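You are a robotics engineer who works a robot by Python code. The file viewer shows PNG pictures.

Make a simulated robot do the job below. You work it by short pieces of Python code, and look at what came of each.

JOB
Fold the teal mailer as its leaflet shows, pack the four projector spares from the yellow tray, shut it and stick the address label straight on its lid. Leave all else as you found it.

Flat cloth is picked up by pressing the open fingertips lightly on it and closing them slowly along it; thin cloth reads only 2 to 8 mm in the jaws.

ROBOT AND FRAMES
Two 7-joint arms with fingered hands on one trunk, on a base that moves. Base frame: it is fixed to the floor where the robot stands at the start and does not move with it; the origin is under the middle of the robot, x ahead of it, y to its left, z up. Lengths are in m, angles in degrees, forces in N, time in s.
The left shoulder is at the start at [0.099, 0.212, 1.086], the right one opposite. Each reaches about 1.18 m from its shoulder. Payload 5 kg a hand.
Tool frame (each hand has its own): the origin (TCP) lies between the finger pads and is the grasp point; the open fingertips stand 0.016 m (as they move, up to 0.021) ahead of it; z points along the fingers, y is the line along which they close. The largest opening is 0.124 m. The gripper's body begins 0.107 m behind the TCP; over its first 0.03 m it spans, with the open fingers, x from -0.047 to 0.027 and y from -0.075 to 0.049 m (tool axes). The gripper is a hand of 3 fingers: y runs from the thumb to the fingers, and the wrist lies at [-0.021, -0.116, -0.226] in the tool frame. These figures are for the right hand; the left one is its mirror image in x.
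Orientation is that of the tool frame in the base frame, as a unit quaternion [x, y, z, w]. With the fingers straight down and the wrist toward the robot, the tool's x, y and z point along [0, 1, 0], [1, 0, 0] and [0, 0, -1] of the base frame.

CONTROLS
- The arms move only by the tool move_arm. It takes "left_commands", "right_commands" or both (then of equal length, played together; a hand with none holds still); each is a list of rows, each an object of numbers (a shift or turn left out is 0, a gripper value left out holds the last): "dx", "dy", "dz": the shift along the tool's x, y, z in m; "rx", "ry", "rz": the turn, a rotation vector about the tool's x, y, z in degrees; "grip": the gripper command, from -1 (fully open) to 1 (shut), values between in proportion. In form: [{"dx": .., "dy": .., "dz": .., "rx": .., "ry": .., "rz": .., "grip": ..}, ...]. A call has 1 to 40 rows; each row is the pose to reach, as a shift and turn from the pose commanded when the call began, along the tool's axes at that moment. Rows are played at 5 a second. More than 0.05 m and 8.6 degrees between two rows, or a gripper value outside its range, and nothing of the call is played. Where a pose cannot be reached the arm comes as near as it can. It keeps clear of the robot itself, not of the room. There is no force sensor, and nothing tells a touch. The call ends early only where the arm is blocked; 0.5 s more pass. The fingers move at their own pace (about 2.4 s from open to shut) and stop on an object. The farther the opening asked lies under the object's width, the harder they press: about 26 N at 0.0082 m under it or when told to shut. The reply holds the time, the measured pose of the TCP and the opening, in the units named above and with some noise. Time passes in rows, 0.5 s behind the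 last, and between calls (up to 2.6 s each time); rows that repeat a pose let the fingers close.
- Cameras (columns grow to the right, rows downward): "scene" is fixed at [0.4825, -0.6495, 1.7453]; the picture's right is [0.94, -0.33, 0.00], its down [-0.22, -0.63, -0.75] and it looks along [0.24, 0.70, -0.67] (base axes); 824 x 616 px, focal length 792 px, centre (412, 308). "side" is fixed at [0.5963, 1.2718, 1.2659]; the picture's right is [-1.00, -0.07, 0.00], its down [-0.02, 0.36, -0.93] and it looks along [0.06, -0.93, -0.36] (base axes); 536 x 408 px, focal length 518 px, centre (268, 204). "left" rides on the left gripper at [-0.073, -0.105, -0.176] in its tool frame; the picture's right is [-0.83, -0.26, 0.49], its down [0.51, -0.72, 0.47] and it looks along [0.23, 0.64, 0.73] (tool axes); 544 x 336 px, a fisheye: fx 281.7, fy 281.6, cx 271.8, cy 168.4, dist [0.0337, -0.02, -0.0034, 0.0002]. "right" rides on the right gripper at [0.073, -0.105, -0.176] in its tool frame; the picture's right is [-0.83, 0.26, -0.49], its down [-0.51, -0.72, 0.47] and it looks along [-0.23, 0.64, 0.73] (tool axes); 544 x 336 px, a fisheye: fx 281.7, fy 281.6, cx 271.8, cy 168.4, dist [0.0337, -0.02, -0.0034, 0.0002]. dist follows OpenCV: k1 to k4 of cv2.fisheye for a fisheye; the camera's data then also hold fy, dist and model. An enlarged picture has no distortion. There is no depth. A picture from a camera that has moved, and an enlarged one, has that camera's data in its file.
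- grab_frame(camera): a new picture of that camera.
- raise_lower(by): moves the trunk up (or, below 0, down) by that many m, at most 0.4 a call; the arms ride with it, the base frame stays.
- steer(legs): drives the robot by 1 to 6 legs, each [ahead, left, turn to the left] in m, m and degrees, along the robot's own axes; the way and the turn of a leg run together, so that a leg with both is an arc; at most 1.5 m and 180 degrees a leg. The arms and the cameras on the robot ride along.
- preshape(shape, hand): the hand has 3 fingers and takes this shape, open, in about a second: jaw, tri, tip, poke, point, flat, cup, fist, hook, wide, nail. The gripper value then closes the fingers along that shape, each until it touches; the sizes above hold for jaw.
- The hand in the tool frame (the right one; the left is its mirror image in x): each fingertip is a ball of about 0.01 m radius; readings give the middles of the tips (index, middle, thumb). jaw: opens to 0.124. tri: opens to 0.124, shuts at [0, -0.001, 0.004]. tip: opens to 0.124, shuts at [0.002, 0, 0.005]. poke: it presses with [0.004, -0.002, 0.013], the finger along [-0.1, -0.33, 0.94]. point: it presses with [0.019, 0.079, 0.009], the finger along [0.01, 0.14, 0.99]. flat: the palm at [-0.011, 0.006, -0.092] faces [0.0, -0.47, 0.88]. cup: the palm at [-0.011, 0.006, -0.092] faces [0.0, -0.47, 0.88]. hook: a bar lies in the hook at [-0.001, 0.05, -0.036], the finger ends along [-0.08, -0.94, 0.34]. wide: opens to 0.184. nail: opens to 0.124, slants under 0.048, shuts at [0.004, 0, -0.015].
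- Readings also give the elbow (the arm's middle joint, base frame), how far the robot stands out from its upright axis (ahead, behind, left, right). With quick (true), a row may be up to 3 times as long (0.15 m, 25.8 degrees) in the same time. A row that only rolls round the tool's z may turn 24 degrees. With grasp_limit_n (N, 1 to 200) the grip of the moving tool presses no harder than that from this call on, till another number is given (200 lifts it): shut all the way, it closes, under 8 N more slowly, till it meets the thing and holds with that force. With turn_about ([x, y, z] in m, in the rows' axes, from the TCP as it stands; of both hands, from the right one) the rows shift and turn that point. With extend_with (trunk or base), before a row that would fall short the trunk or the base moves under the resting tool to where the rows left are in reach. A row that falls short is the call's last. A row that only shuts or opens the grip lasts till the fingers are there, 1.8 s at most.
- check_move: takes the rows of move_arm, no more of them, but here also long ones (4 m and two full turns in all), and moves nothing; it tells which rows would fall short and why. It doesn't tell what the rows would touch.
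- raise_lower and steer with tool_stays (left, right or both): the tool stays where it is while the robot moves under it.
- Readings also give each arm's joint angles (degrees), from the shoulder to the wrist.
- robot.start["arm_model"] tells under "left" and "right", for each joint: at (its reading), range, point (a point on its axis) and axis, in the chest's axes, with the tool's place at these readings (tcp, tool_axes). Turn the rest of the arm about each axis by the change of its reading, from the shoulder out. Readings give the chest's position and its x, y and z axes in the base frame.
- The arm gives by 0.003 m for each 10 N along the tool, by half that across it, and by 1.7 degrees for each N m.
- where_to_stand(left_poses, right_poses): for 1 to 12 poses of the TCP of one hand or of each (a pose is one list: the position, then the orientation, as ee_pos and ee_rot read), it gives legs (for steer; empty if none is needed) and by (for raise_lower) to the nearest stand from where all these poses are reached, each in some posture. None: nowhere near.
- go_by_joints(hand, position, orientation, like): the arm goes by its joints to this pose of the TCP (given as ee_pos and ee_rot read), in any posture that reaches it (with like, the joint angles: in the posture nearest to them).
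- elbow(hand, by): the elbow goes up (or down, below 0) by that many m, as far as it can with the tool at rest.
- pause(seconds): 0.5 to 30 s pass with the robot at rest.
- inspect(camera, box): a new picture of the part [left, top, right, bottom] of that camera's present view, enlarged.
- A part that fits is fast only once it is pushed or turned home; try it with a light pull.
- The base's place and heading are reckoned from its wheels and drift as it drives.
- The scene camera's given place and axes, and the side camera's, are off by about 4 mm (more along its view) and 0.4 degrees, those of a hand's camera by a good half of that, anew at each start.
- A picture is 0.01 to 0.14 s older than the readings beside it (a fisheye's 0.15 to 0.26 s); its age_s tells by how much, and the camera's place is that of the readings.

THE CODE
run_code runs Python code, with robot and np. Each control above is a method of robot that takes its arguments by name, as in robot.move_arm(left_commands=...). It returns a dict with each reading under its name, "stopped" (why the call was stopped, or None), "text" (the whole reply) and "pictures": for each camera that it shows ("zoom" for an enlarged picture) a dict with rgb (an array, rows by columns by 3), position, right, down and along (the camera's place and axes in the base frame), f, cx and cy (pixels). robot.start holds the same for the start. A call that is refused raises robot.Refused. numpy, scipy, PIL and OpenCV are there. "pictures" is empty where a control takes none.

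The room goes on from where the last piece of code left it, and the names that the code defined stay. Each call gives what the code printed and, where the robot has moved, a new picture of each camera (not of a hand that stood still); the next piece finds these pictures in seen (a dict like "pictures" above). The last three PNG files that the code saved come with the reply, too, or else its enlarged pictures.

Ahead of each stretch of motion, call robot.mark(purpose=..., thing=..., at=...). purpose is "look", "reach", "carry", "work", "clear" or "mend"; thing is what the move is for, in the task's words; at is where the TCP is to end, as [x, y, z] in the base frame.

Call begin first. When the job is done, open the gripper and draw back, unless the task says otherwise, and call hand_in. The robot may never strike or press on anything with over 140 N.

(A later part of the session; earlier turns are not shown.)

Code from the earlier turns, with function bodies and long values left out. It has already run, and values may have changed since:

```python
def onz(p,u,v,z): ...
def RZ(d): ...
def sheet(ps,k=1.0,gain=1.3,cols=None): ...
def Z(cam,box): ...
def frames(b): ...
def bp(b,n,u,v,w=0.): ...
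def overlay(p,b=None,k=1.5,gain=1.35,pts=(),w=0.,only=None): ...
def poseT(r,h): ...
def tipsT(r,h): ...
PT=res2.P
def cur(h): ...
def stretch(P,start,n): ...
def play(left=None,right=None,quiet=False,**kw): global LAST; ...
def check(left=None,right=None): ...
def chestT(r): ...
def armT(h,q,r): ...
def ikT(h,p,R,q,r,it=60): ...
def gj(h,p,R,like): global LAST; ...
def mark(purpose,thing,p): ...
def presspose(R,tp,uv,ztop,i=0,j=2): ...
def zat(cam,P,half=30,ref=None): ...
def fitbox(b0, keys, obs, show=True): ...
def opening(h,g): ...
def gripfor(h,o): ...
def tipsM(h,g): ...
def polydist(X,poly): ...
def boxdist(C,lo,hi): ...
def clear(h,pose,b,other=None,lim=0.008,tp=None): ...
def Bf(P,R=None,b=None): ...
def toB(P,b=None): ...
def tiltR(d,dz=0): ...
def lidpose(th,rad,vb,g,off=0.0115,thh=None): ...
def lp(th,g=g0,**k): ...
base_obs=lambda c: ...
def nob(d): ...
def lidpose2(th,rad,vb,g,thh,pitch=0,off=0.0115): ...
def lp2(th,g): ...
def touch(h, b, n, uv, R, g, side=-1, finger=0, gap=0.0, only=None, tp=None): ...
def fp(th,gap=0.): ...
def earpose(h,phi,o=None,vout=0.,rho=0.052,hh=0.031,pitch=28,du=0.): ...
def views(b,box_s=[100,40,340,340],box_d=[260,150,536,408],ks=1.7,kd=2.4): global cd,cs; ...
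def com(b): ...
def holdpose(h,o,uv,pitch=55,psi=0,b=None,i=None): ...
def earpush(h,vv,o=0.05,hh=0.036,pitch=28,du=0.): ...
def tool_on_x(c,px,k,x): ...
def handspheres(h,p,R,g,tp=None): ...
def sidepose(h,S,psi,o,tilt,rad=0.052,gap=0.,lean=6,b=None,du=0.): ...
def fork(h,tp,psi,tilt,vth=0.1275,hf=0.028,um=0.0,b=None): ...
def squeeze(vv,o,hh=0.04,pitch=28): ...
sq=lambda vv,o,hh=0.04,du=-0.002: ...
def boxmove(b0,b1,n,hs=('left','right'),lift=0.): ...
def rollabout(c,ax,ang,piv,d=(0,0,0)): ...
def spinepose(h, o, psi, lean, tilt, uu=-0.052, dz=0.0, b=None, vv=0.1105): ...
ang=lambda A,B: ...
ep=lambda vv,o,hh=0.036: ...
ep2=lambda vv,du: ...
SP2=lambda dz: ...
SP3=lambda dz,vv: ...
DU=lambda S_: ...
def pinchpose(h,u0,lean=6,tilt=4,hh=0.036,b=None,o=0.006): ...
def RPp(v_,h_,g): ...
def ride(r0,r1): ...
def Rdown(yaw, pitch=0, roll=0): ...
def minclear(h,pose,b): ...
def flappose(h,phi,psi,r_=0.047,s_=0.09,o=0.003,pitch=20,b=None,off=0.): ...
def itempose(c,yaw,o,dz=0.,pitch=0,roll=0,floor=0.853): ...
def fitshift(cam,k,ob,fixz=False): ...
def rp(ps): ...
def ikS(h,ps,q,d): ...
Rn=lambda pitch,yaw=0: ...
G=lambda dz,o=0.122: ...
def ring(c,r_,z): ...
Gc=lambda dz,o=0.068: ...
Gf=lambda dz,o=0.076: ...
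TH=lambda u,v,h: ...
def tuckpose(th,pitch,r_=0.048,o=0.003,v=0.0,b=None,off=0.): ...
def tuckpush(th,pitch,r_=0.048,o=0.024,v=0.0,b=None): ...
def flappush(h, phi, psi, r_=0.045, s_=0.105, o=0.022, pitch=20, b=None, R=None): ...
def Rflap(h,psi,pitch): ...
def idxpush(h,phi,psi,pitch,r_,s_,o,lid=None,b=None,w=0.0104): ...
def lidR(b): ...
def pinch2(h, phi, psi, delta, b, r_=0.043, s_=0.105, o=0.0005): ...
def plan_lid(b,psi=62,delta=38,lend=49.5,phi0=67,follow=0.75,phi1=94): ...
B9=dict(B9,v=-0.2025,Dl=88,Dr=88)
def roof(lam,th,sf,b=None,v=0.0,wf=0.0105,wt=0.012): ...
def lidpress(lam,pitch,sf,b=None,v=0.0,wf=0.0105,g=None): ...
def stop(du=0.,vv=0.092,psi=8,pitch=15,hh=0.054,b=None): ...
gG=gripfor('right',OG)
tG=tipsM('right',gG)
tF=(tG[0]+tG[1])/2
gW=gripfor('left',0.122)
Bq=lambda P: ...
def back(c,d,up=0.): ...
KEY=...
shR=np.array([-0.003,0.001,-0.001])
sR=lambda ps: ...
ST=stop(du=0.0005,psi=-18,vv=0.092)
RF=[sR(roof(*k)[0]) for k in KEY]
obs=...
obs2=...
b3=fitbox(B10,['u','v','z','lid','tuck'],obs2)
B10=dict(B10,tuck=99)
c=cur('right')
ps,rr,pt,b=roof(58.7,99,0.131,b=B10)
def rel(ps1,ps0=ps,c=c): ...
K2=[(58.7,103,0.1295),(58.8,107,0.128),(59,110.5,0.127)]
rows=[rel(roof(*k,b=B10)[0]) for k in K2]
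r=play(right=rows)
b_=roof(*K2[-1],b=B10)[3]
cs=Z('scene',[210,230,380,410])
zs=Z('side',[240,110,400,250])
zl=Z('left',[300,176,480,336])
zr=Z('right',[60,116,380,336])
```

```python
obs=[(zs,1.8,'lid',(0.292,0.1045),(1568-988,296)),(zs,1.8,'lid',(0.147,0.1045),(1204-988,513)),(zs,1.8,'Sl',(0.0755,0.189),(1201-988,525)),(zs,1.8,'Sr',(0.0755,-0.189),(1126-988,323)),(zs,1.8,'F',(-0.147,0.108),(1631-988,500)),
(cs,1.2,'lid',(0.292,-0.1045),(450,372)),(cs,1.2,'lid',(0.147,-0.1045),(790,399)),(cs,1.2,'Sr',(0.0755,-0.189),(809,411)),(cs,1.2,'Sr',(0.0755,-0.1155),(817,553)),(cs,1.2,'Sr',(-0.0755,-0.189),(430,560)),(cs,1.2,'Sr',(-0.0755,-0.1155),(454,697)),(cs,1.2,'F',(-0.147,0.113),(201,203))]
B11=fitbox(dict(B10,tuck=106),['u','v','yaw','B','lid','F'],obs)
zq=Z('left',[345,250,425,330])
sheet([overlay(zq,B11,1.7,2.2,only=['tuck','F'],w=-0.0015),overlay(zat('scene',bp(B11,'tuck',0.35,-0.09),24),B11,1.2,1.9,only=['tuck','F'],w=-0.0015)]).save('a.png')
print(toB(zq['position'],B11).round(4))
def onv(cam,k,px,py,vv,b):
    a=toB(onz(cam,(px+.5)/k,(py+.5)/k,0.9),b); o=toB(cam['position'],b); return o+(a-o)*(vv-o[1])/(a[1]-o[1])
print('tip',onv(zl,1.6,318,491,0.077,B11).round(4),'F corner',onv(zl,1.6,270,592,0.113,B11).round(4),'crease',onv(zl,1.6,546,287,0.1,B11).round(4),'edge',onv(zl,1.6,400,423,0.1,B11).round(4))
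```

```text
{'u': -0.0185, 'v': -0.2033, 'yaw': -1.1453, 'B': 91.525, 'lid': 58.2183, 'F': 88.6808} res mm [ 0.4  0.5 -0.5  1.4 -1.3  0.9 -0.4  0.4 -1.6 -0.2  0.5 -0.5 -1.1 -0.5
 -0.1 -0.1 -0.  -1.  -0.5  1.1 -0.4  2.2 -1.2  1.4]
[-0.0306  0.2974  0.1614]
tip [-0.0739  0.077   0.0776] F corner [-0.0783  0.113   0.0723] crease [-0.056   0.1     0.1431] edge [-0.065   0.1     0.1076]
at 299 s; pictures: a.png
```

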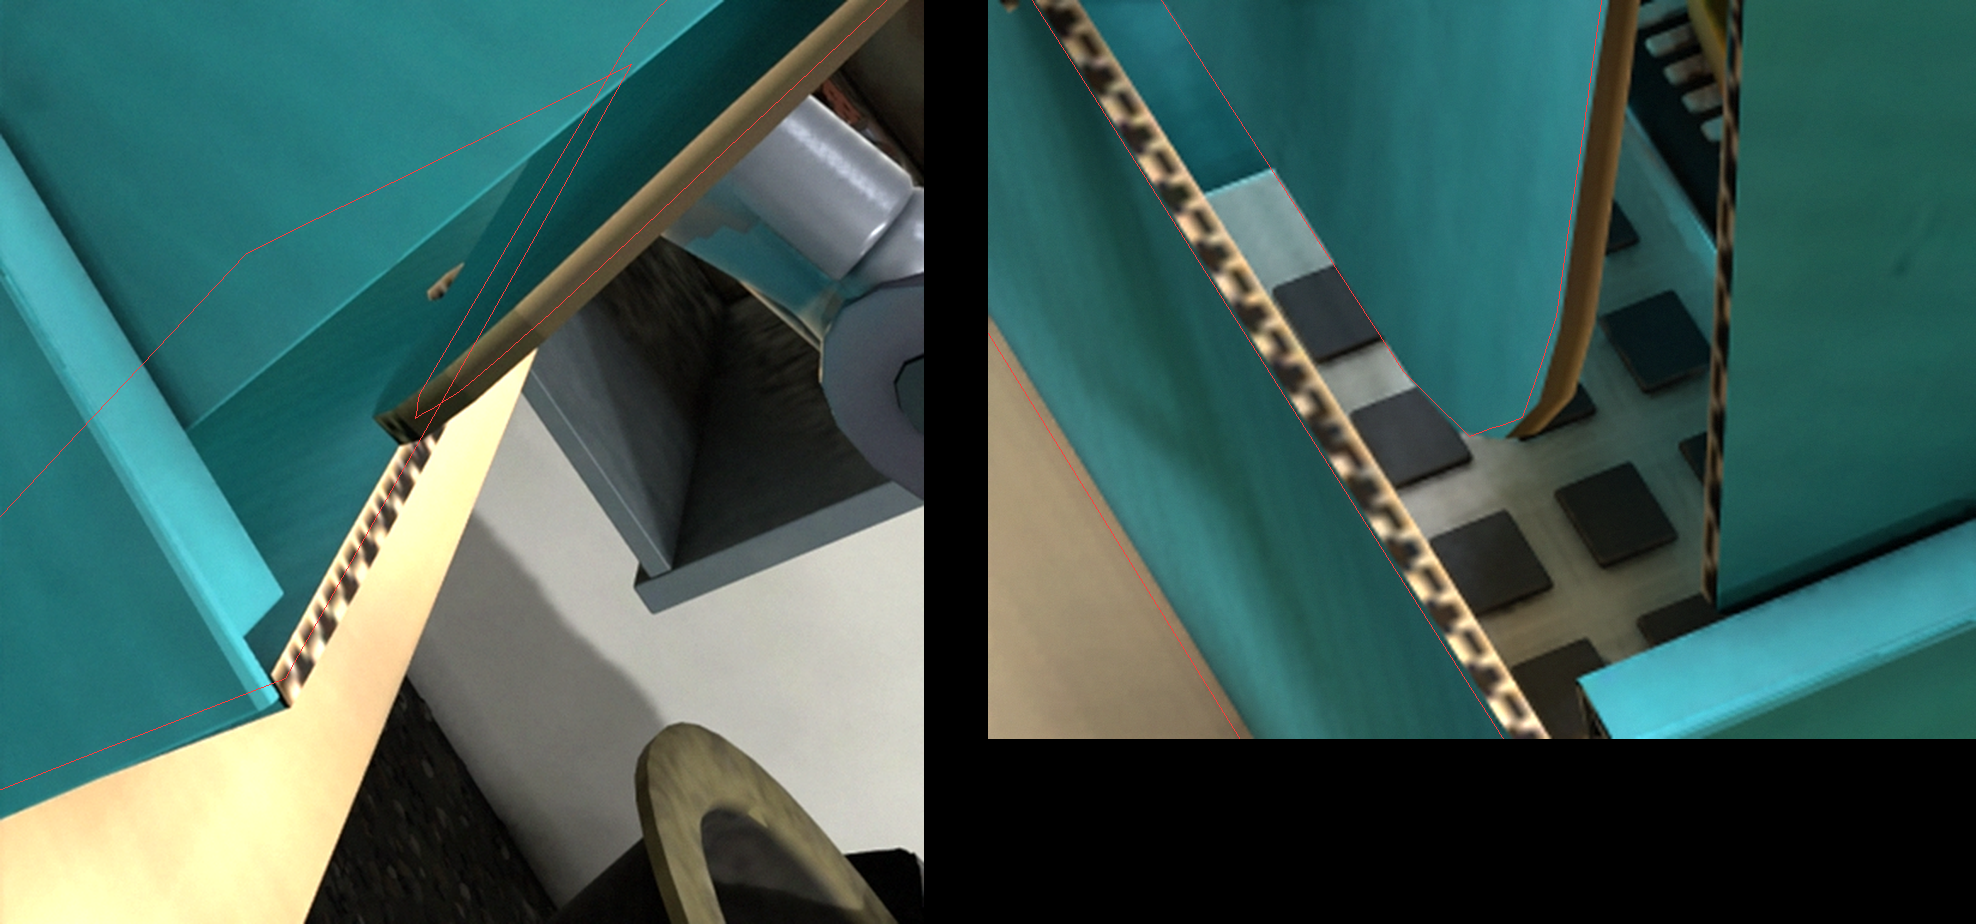

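```python
c=cur('right'); ps,rr,pt,b=roof(59.7,106,0.128,b=B11); print(rr,pt,(c[0]-ps[0]).round(4),ang(c[1],ps[1]))
def rel(ps1,ps0=ps,c=c): Q=ps1[1]@ps0[1].T; return (c[0]+(ps1[0]-ps0[0]),Q@c[1],ps1[2])
K3=[(60.7,108.5,0.1268),(62.3,109.5,0.1262),(64.2,109.5,0.126),(66,109,0.126)]
rows=[rel(roof(*k,b=B11)[0]) for k in K3]; print([(x[0]-c[0]).round(4).tolist() for x in rows],ang(c[1],rows[-1][1]))
r=play(right=rows); print(toB(tipsT(r,'right'),B11).round(4))
b_=roof(*K3[-1],b=B11)[3]
cs=Z('scene',[210,230,380,410]); zs=Z('side',[240,110,400,250]); zl=Z('left',[300,176,480,336]); zr=Z('right',[60,116,380,336])
sheet([overlay(cs,b_,1.2,1.7,only=['lid','Sr','F']),overlay(zs,b_,1.8,1.7,only=['lid','Sl'])]).save('b.png')
sheet([overlay(zl,None,1.6,2.0),overlay(zr,None,1.6,1.7)]).save('a.png')
```

```text
0.04584268623282219 45.76699553801232 [-0.0013  0.0029 -0.0024] 5.40968191257537
[[0.0004, -0.0, -0.0033], [-0.0004, 0.0, -0.0073], [-0.0018, 0.0, -0.0116], [-0.0033, 0.0001, -0.0156]] 6.866756579025375
left at [ 0.004  -0.0826  0.8999] err mm [2.1 1.1 1.4] deg [ 0.1 -0.   0.6] w 0.1214 q [60, 50, -60, 83, -31, 43, 162]
right at [-0.0811 -0.1987  0.9643] err mm [-1.   0.4  2.1] deg [-0.2  0.3  0.1] w 0.0404 q [72, 30, -98, 124, -47, -100, 92]
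t 300.7 chest [-0.657 -0.228  1.314]
[[-0.0418  0.0107  0.1359]
 [-0.0429 -0.0131  0.1346]
 [-0.0762  0.0032  0.0848]]
at 301 s; pictures: scene, right, left, side, b.png, a.png
```

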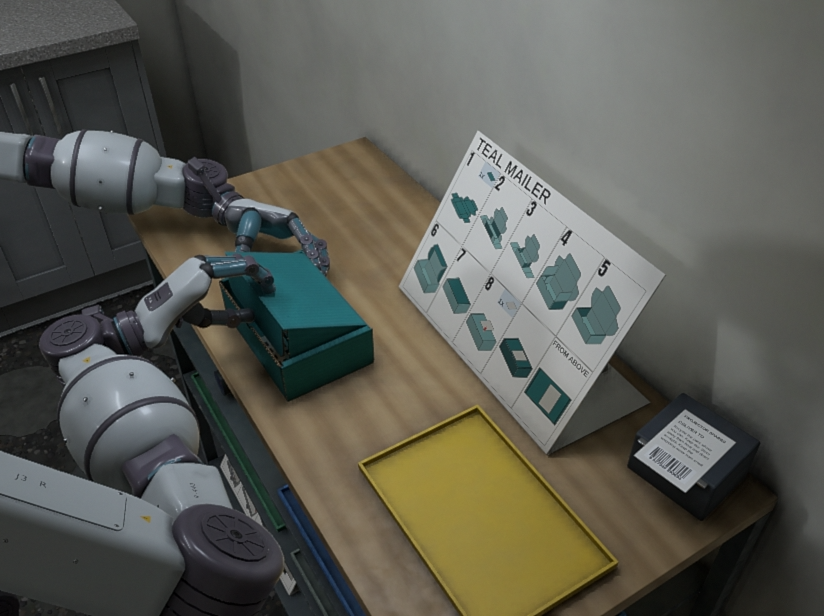

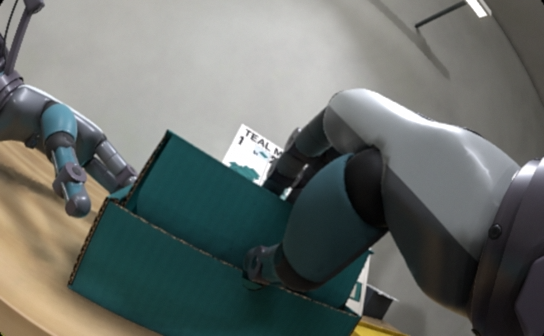

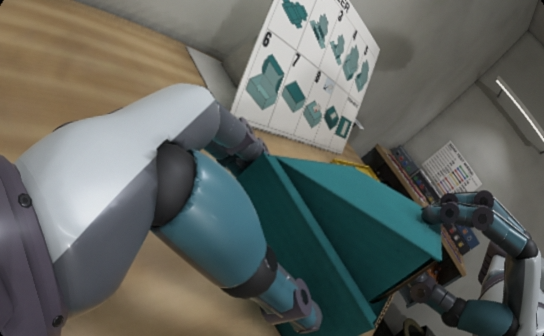

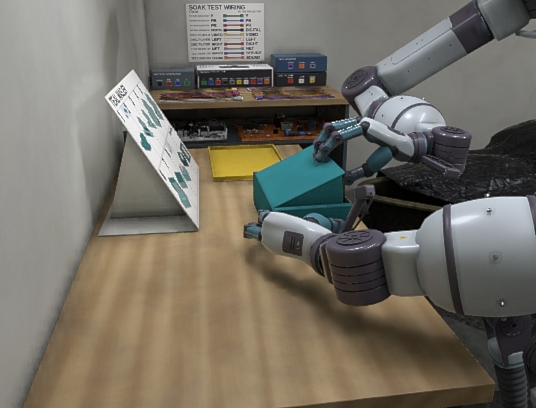

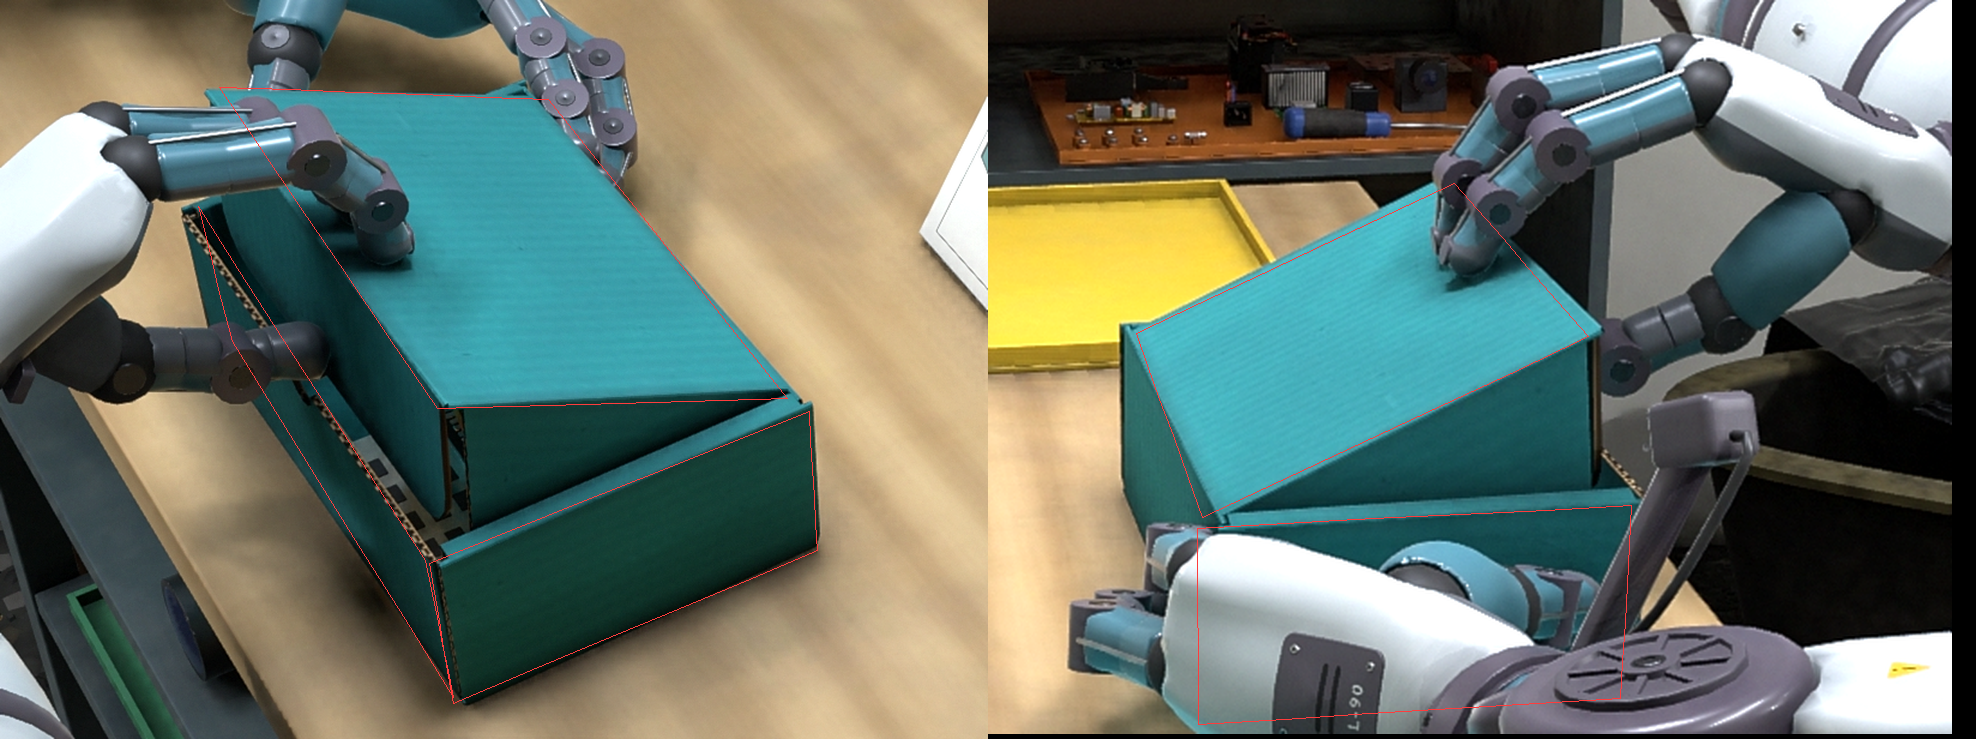

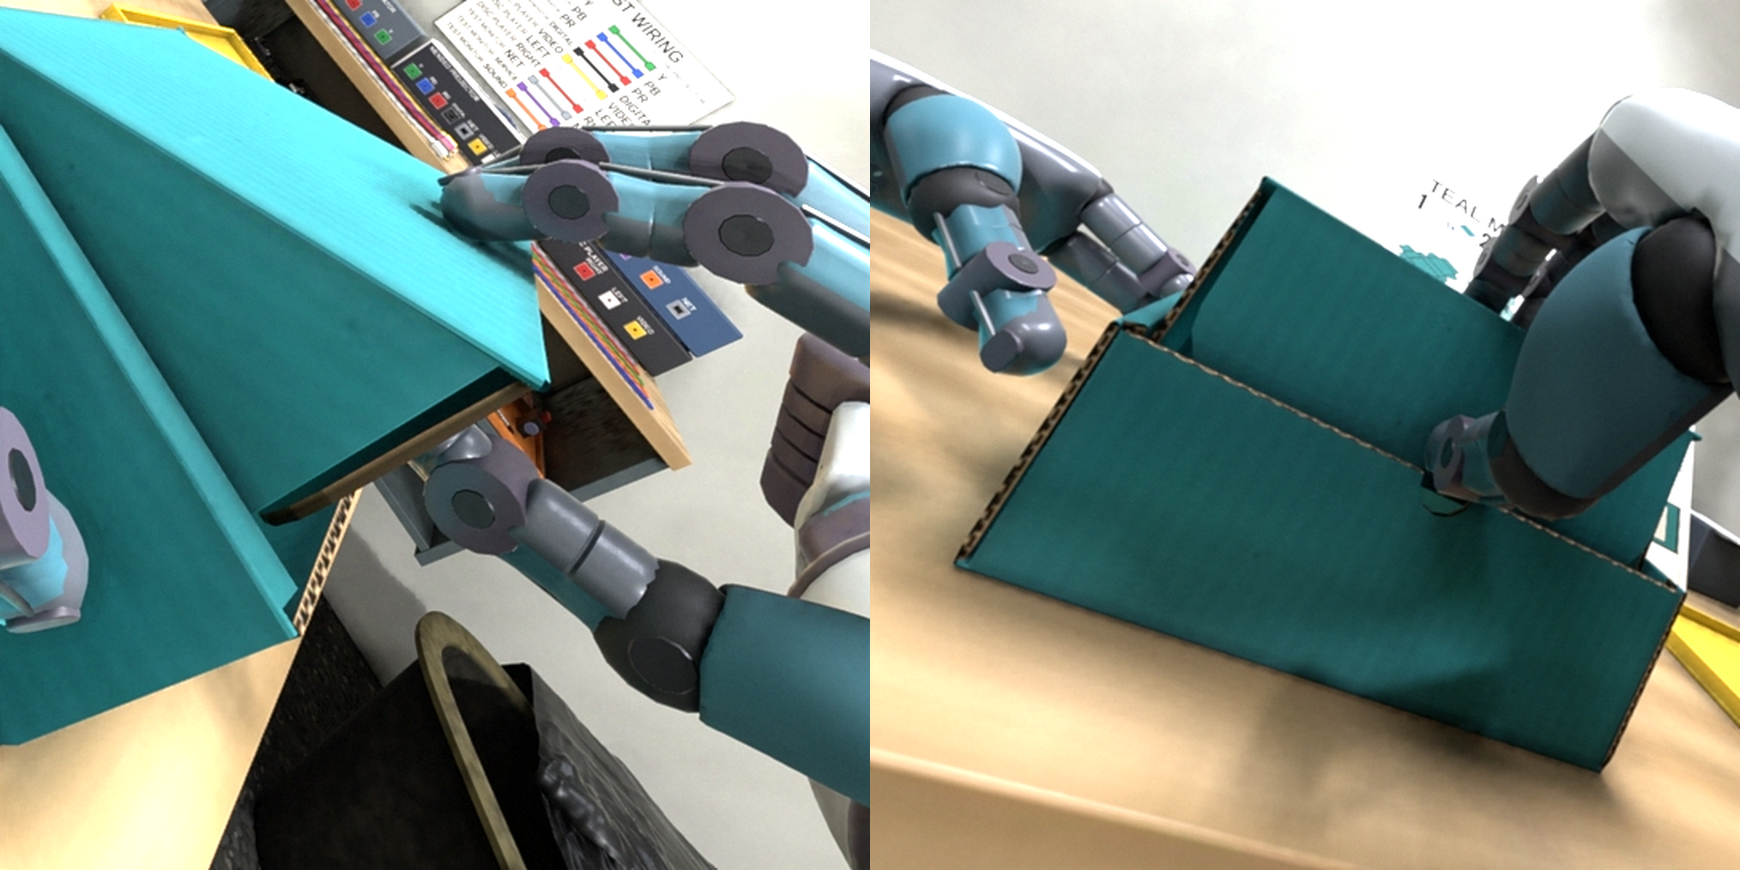

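```python
obs=[(zs,1.8,'lid',(0.292,0.1045),(1600-988,332)),(zs,1.8,'lid',(0.147,0.1045),(1221-988,512)),(zs,1.8,'Sl',(0.0755,0.189),(1218-988,526)),(zs,1.8,'Sr',(0.0755,-0.189),(1121-988,326)),
(cs,1.2,'lid',(0.292,-0.1045),(442,406)),(cs,1.2,'lid',(0.292,0.1045),(207,92)),(cs,1.2,'lid',(0.147,-0.1045),(790,393)),(cs,1.2,'Sr',(0.0755,-0.189),(811,404)),(cs,1.2,'Sr',(0.0755,-0.1155),(819,548)),(cs,1.2,'Sr',(-0.0755,-0.189),(441,564)),(cs,1.2,'Sr',(-0.0755,-0.1155),(464,702)),(cs,1.2,'F',(-0.147,0.113),(186,213))]
B12=fitbox(dict(B11,tuck=114,lid=64),['u','v','yaw','B','lid','F'],obs)
lam0=B12['B']-90+B12['lid']; Fm=frames(B12)['lid']; print(lam0,((tipsT(r,'right')-Fm[1])@Fm[0]-[0.147,0,0]).round(4)); print(toB(tipsT(r,'left'),B12).round(4),r['left_fingertips'])
c=cur('right'); Rr=c[1]; pitch0=np.degrees(np.arcsin(Rr[2,1])); print(pitch0)
K4=[(67,51),(69,44),(72.5,39),(77,36),(81.5,35),(86,35),(89,35)]
S4=[lidpress(l,p_,0.126,b=B12) for l,p_ in K4]; p0=lidpress(lam0,pitch0,0.126,b=B12)[0]; print((c[0]-p0[0]).round(4),ang(c[1],p0[1]))
for (ps,b),k in zip(S4,K4): print(k,toB(ps[0]+ps[1]@tG[2],B12).round(3),clear('right',ps,dict(b,tuck=178-k[0]),lim=0.008))
```

```text
{'u': -0.0202, 'v': -0.2036, 'yaw': 0.8579, 'B': 91.903, 'lid': 63.6163, 'F': 88.5611} res mm [ 0.4 -0.5 -0.3  2.3 -1.   1.1 -0.4 -0.   0.9  0.6  0.3  0.2 -0.9 -0.1
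  0.1  0.2  0.1 -1.5 -1.   0.6 -0.7  1.3  0.4  1. ]
65.51930547634834 [[ 0.1277  0.0124 -0.0113]
 [ 0.1289 -0.0113 -0.0092]
 [ 0.138   0.0061  0.0496]]
[[ 0.0812  0.0909  0.0546]
 [ 0.0922  0.0947  0.0318]
 [-0.0417  0.1434  0.0488]] [[-0.0081, 0.0621, 0.0061], [0.0159, 0.0711, 0.0048], [-0.0011, -0.0714, 0.0026]]
57.8278555874809
[-0.0016  0.0053 -0.0014] 3.489238054486964
(67, 51) [-0.079 -0.     0.086] {'thumbtip-F': 1, 'thumbnail-F': 2, 'indextip-lid': -1, 'middletip-lid': -1, 'index-lid': 8, 'thumbtip-tuck': 3, 'thumbnail-tuck': 6}
(69, 44) [-0.086 -0.     0.087] {'thumbnail-F': 3, 'thumbtip-F': 5, 'indextip-lid': -1, 'middletip-lid': -1, 'middlenail-lid': 7}
(72.5, 39) [-0.093  0.     0.084] {'thumbtip-F': 8, 'indextip-lid': -1, 'middletip-lid': -1, 'middlenail-lid': 5}
(77, 36) [-0.098 -0.     0.077] {'indextip-lid': -1, 'middletip-lid': -1, 'middlenail-lid': 3, 'indexnail-lid': 6}
(81.5, 35) [-0.101  0.     0.069] {'indextip-lid': -1, 'middletip-lid': -1, 'middlenail-lid': 2, 'indexnail-lid': 5}
(86, 35) [-0.103  0.     0.059] {'indextip-lid': -1, 'middletip-lid': -1, 'middlenail-lid': 1, 'indexnail-lid': 4}
(89, 35) [-0.104  0.     0.052] {'indextip-lid': -1, 'middletip-lid': -1, 'middlenail-lid': 0, 'indexnail-lid': 3}
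at 301 s; pictures: none, as the robot has not moved
```

```python
o4=np.array([-0.002,0.003,-0.0008]); rows=[]
for i,((ps,b),k) in enumerate(zip(S4,K4)):
    R=RZ(-2.4*max(0,1-(i+1)/4))@ps[1]; rows.append((ps[0]+o4+np.array([-0.001,0,0.001])*(i==0),R,gG))
cl=cur('left'); Lr=[(cl[0]+np.array([0.014,0.004,0])*min(1,(i+1)/3),cl[1],cl[2]) for i in range(len(rows))]
mark('work','the lid, pressing it shut',rows[-1][0])
r=play(left=Lr,right=rows); print(toB(tipsT(r,'right'),B12).round(4),r['right_fingertips'],r['left_fingertips'])
b_=dict(S4[-1][1],tuck=90)
cs=Z('scene',[210,230,380,410]); zs=Z('side',[240,130,380,250]); zl=Z('left',[240,130,446,336]); zr=Z('right',[60,116,380,336])
sheet([overlay(cs,b_,1.2,1.7,only=['lid','Sr']),overlay(zs,b_,1.8,1.7,only=['lid','Sl'])]).save('b.png')
sheet([overlay(zl,None,1.6,2.0),overlay(zr,None,1.6,1.7)]).save('a.png')
```

```text
left at [ 0.0167 -0.079   0.8982] err mm [ 0.7  0.8 -0.3] deg [0.1 0.1 0.3] w 0.1241 q [61, 49, -60, 80, -31, 45, 162]
right at [-0.1039 -0.2013  0.9243] err mm [-0.8  0.5  1.1] deg [-0.1 -0.2  0. ] w 0.0395 q [72, 33, -92, 129, -22, -95, 89]
t 302.5 chest [-0.657 -0.228  1.314]
[[-0.0558  0.0115  0.0863]
 [-0.0568 -0.0123  0.0853]
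 [-0.1065  0.0046  0.0512]] [[0.0079, 0.0306, 0.005], [-0.0159, 0.0292, 0.0053], [0.0011, -0.0311, 0.0045]] [[-0.0086, 0.0701, 0.0035], [0.0159, 0.0711, 0.0048], [-0.0011, -0.0714, 0.0026]]
at 303 s; pictures: scene, right, left, side, b.png, a.png
```

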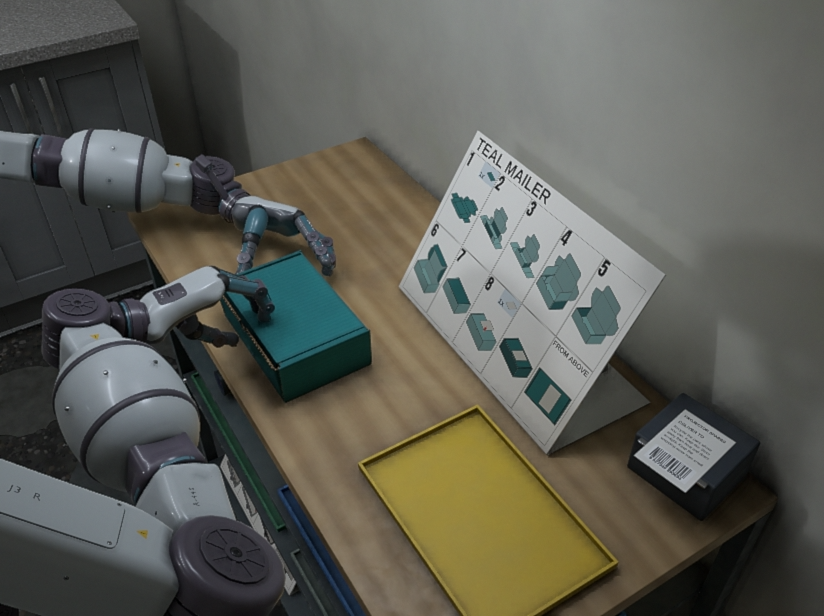

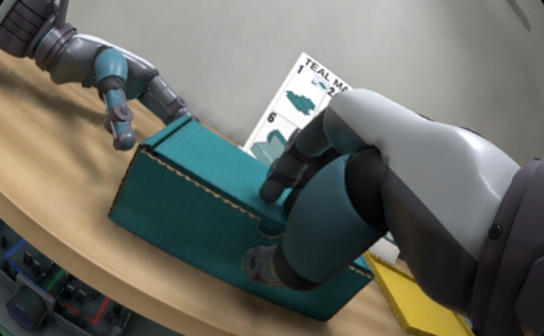

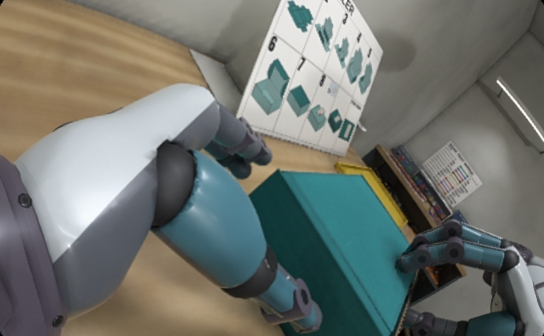

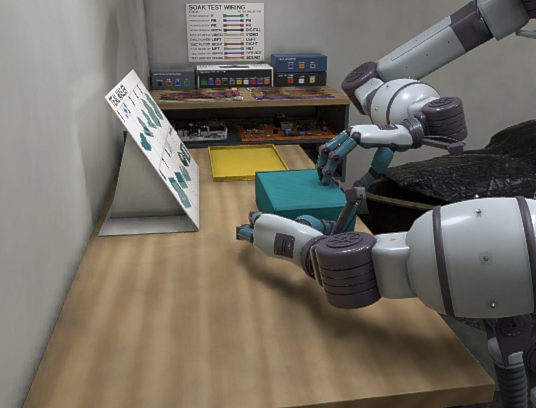

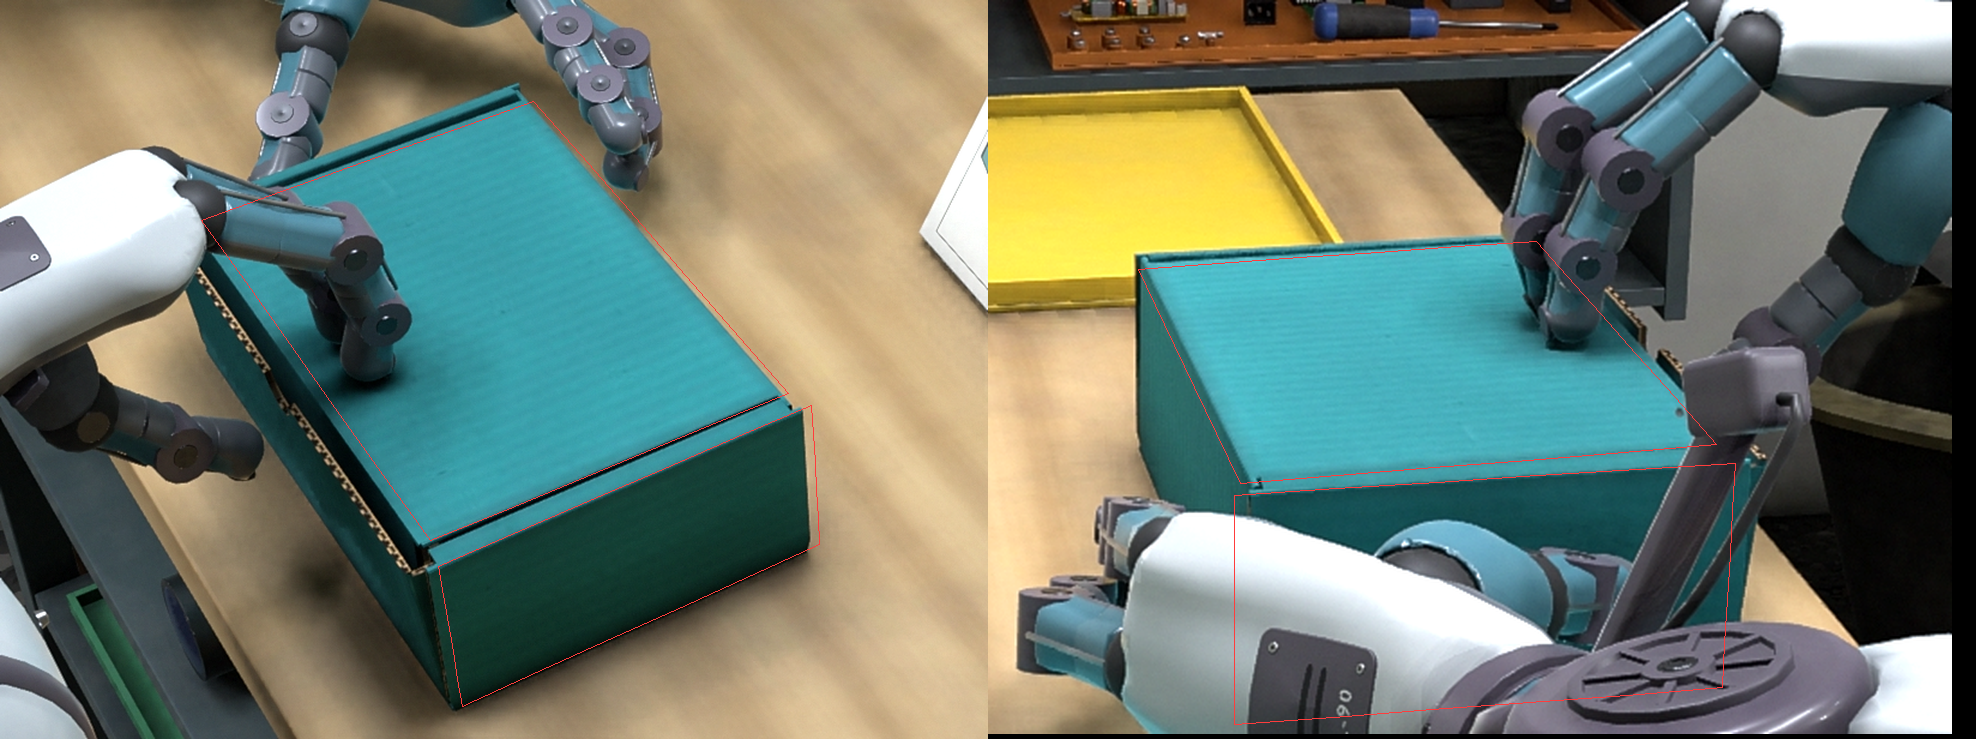

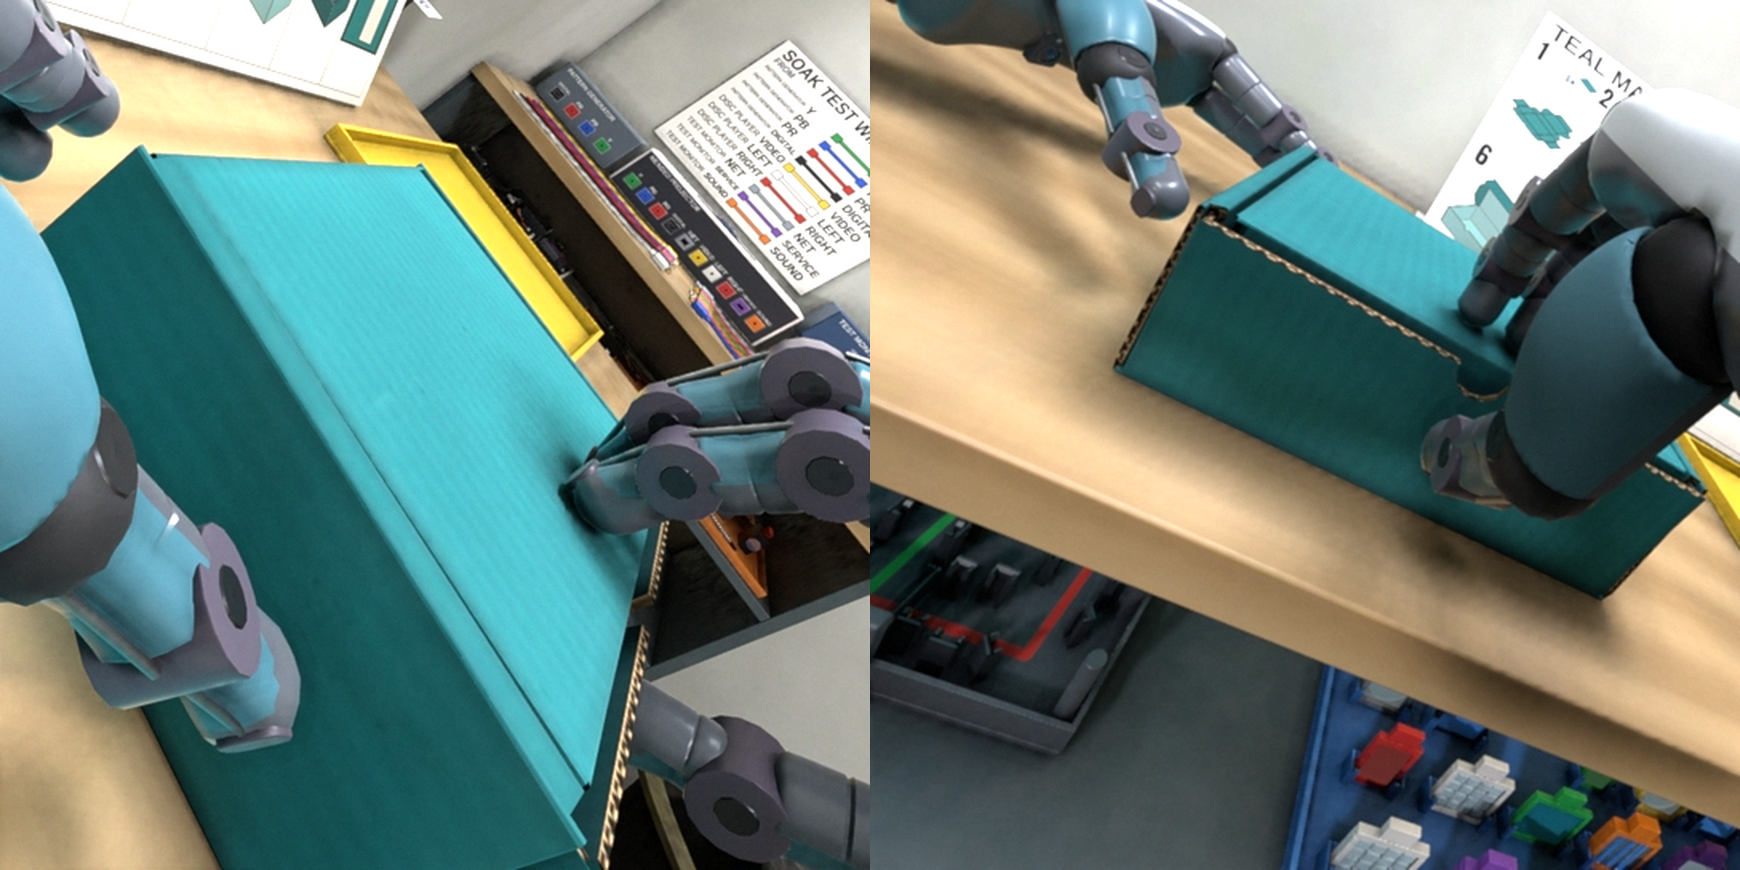

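```python
obs=[(zs,1.8,'Sl',(0.0755,0.189),(1250-988,492)),(zs,1.8,'Sr',(0.0755,-0.189),(1138-988,257)),(zs,1.8,'F',(-0.147,0.113),(1766-988,459)),(zs,1.8,'lid',(0.147,0.1045),(1255-988,480)),
(cs,1.2,'lid',(0.292,-0.1045),(419,546)),(cs,1.2,'lid',(0.147,-0.1045),(781,395)),(cs,1.2,'Sr',(0.0755,-0.189),(802,410)),(cs,1.2,'Sr',(0.0755,-0.1155),(809,548)),(cs,1.2,'Sr',(-0.0755,-0.189),(432,570)),(cs,1.2,'Sr',(-0.0755,-0.1155),(456,709)),(cs,1.2,'F',(-0.147,-0.113),(415,571)),(cs,1.2,'Sl',(0.0755,0.189),(517,87))]
B13=fitbox(dict(B12,tuck=90,lid=88),['u','v','yaw','B','lid','F'],obs); print(B13['B']-90+B13['lid'])
print(toB(tipsT(r,'right'),B13).round(4),clear('right',poseT(r,'right')+(gG,),B13,lim=0.03,tp=r['right_fingertips']))
sheet([overlay(cs,B13,1.2,1.7,only=['lid','Sr','F']),overlay(zs,B13,1.8,1.7,only=['lid','Sl','F'])]).save('b.png')
```

```text
{'u': -0.0247, 'v': -0.2038, 'yaw': 1.1911, 'B': 91.598, 'lid': 87.4234, 'F': 85.2831} res mm [ 0.4  0.6 -1.6  0.2 -0.8  0.2  0.2  0.6  1.  -0.1 -0.7  0.3 -0.  -0.7
  0.5 -0.1 -1.   0.4 -1.   0.7 -0.3  1.   0.2 -0.3]
89.02147015839175
[[-0.0512  0.012   0.0863]
 [-0.0523 -0.0118  0.0853]
 [-0.102   0.0054  0.0512]] {'thumbtip-F': 11, 'thumbnail-F': 19, 'middletip-F': 19, 'indextip-F': 21, 'index-F': 26, 'middle-F': 30, 'middletip-lid': -1, 'indextip-lid': 0, 'middlenail-lid': 0, 'indexnail-lid': 4, 'index-lid': 15, 'middle-lid': 17, 'thumbtip-lid': 25, 'middletip-tuck': 11, 'indextip-tuck': 13, 'thumbtip-tuck': 16, 'index-tuck': 20, 'thumbnail-tuck': 23, 'middle-tuck': 23, 'middlenail-tuck': 29}
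at 303 s; pictures: b.png
```

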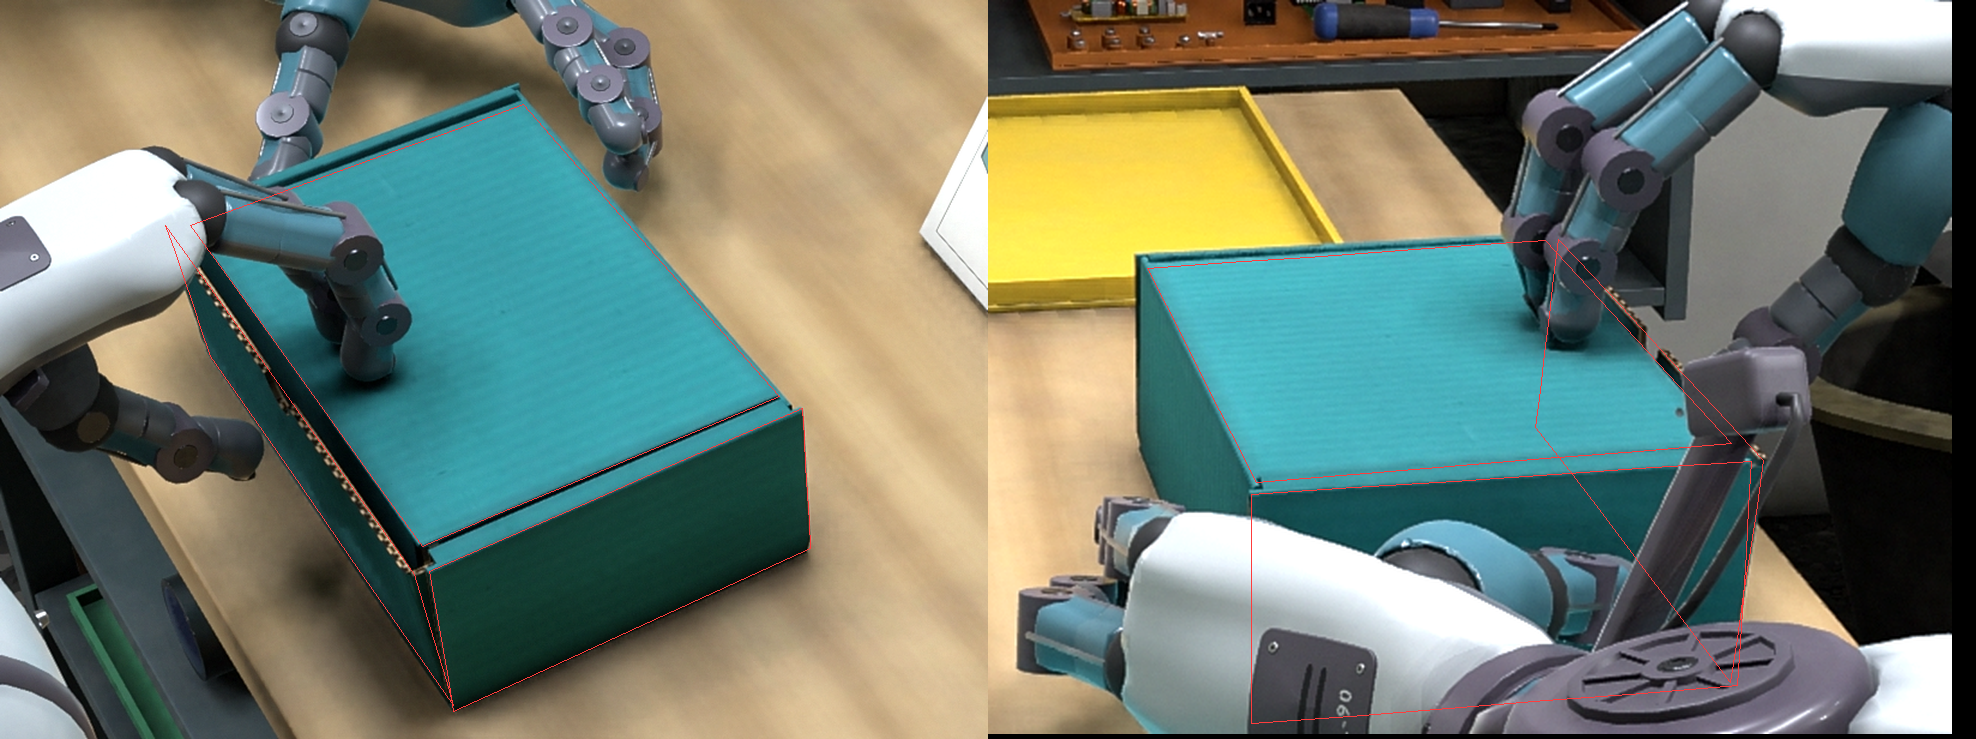

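```python
c=cur('right')
r=play(right=[(c[0]+[0.001,0,0.005],c[1],gG),(c[0]+[0.008,0,0.008],c[1],gG)]); print(toB(tipsT(r,'right'),B13).round(4))
cs=Z('scene',[210,230,380,410]); zs=Z('side',[240,130,380,250]); zl=Z('left',[300,190,446,336])
sheet([overlay(cs,B13,1.2,1.7,only=['lid','F']),overlay(zl,None,1.4,2.0)]).save('b.png')
```

```text
left at [ 0.017  -0.0787  0.8983] err mm [ 1.1  1.  -0.2] deg [0.1 0.1 0.3] w 0.1241 q [61, 49, -60, 80, -31, 45, 162]
right at [-0.0946 -0.2016  0.9312] err mm [0.5 0.2 0. ] deg [-0.   0.2 -0.1] w 0.0399 q [72, 33, -90, 129, -20, -95, 88]
t 303.4 chest [-0.656 -0.227  1.314]
[[-0.0418  0.0114  0.0931]
 [-0.0427 -0.0126  0.0933]
 [-0.0928  0.005   0.0583]]
at 303 s; pictures: scene, right, side, b.png
```

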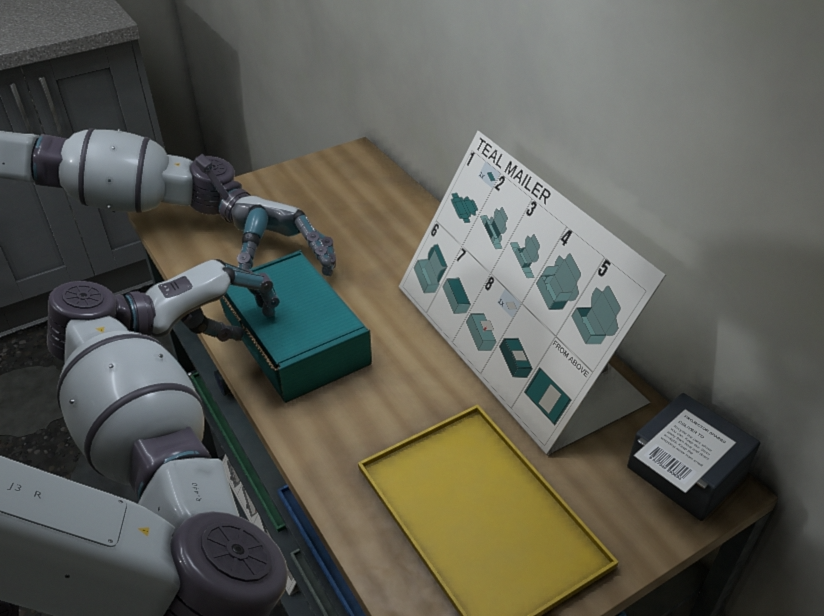

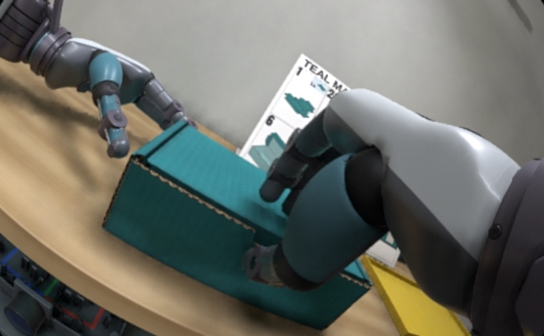

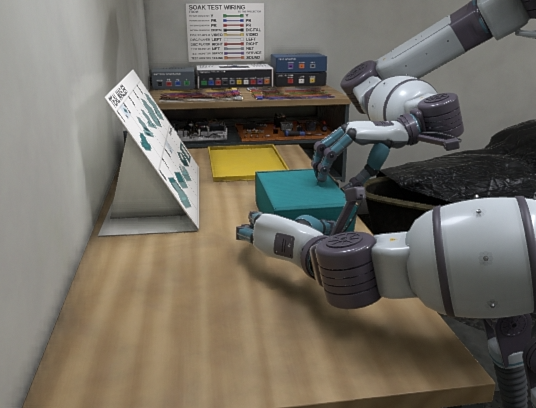

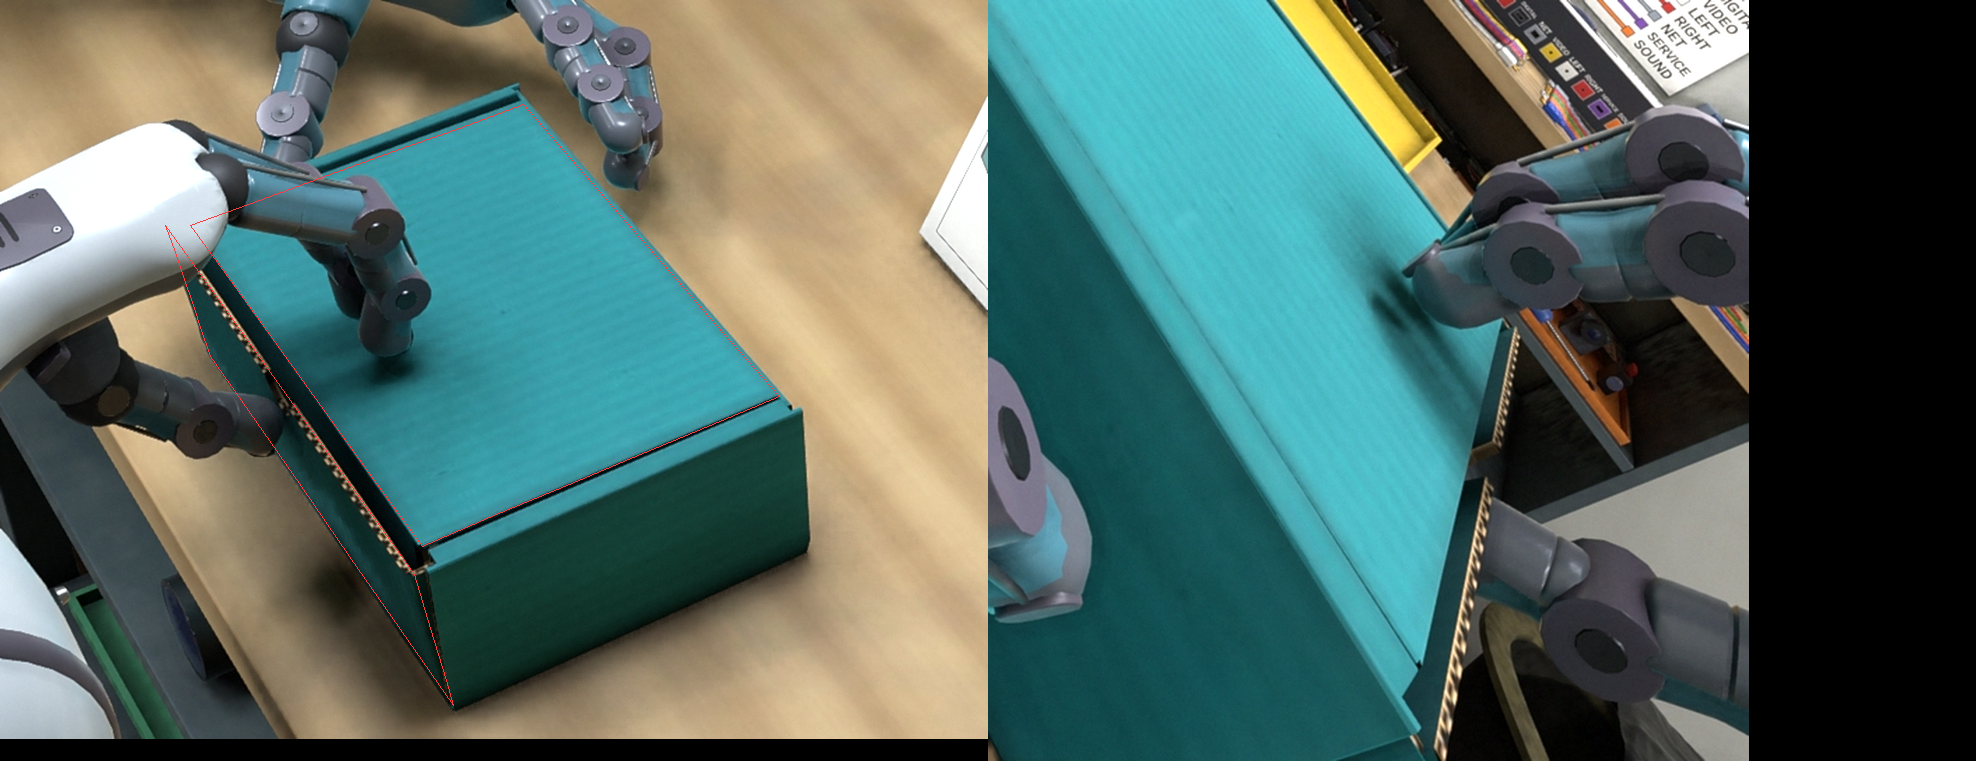

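```python
c=cur('right'); F0=c[0]+c[1]@tF; ax=c[1][:,0]
def pit(d,dz): R=Rdown(B12['yaw'],35+d); return (F0+[0,0,dz]-R@tF,R,gG)
print(ang(c[1],pit(0,0)[1]))
rows=[pit(0,-0.006),pit(2.5,-0.0102),pit(6,-0.0102),pit(9.5,-0.0102)]
mark('work','the lid, pressing it shut',rows[-1][0]); r=play(right=rows); print(toB(tipsT(r,'right'),B13).round(4))
cs=Z('scene',[210,230,380,410]); zs=Z('side',[240,130,380,250]); zl=Z('left',[300,190,446,336])
sheet([overlay(cs,dict(B13,F=90,lid=89,B=91),1.2,1.7,only=['lid','F']),overlay(zl,None,1.4,2.0)]).save('b.png')
cl_=Z('scene',[610,370,780,530]); overlay(cl_,None,1.8,1.9,pts=[np.r_[PT[k],0.001] for k in('lBL','lBR','lTL','lTR')]).save('a.png')
```

```text
0.0
left at [ 0.0167 -0.0789  0.8985] err mm [0.7 0.9 0. ] deg [0.1 0.1 0.3] w 0.1241 q [61, 49, -60, 80, -31, 45, 162]
right at [-0.0937 -0.2008  0.9186] err mm [-1.1  0.9  1.9] deg [-0.1  0.1  0.2] w 0.0398 q [70, 33, -95, 126, -34, -94, 92]
t 304.7 chest [-0.657 -0.228  1.314]
[[-0.0436  0.0123  0.0849]
 [-0.0444 -0.0111  0.0838]
 [-0.0879  0.0048  0.0426]]
at 305 s; pictures: scene, right, side, b.png, a.png
```

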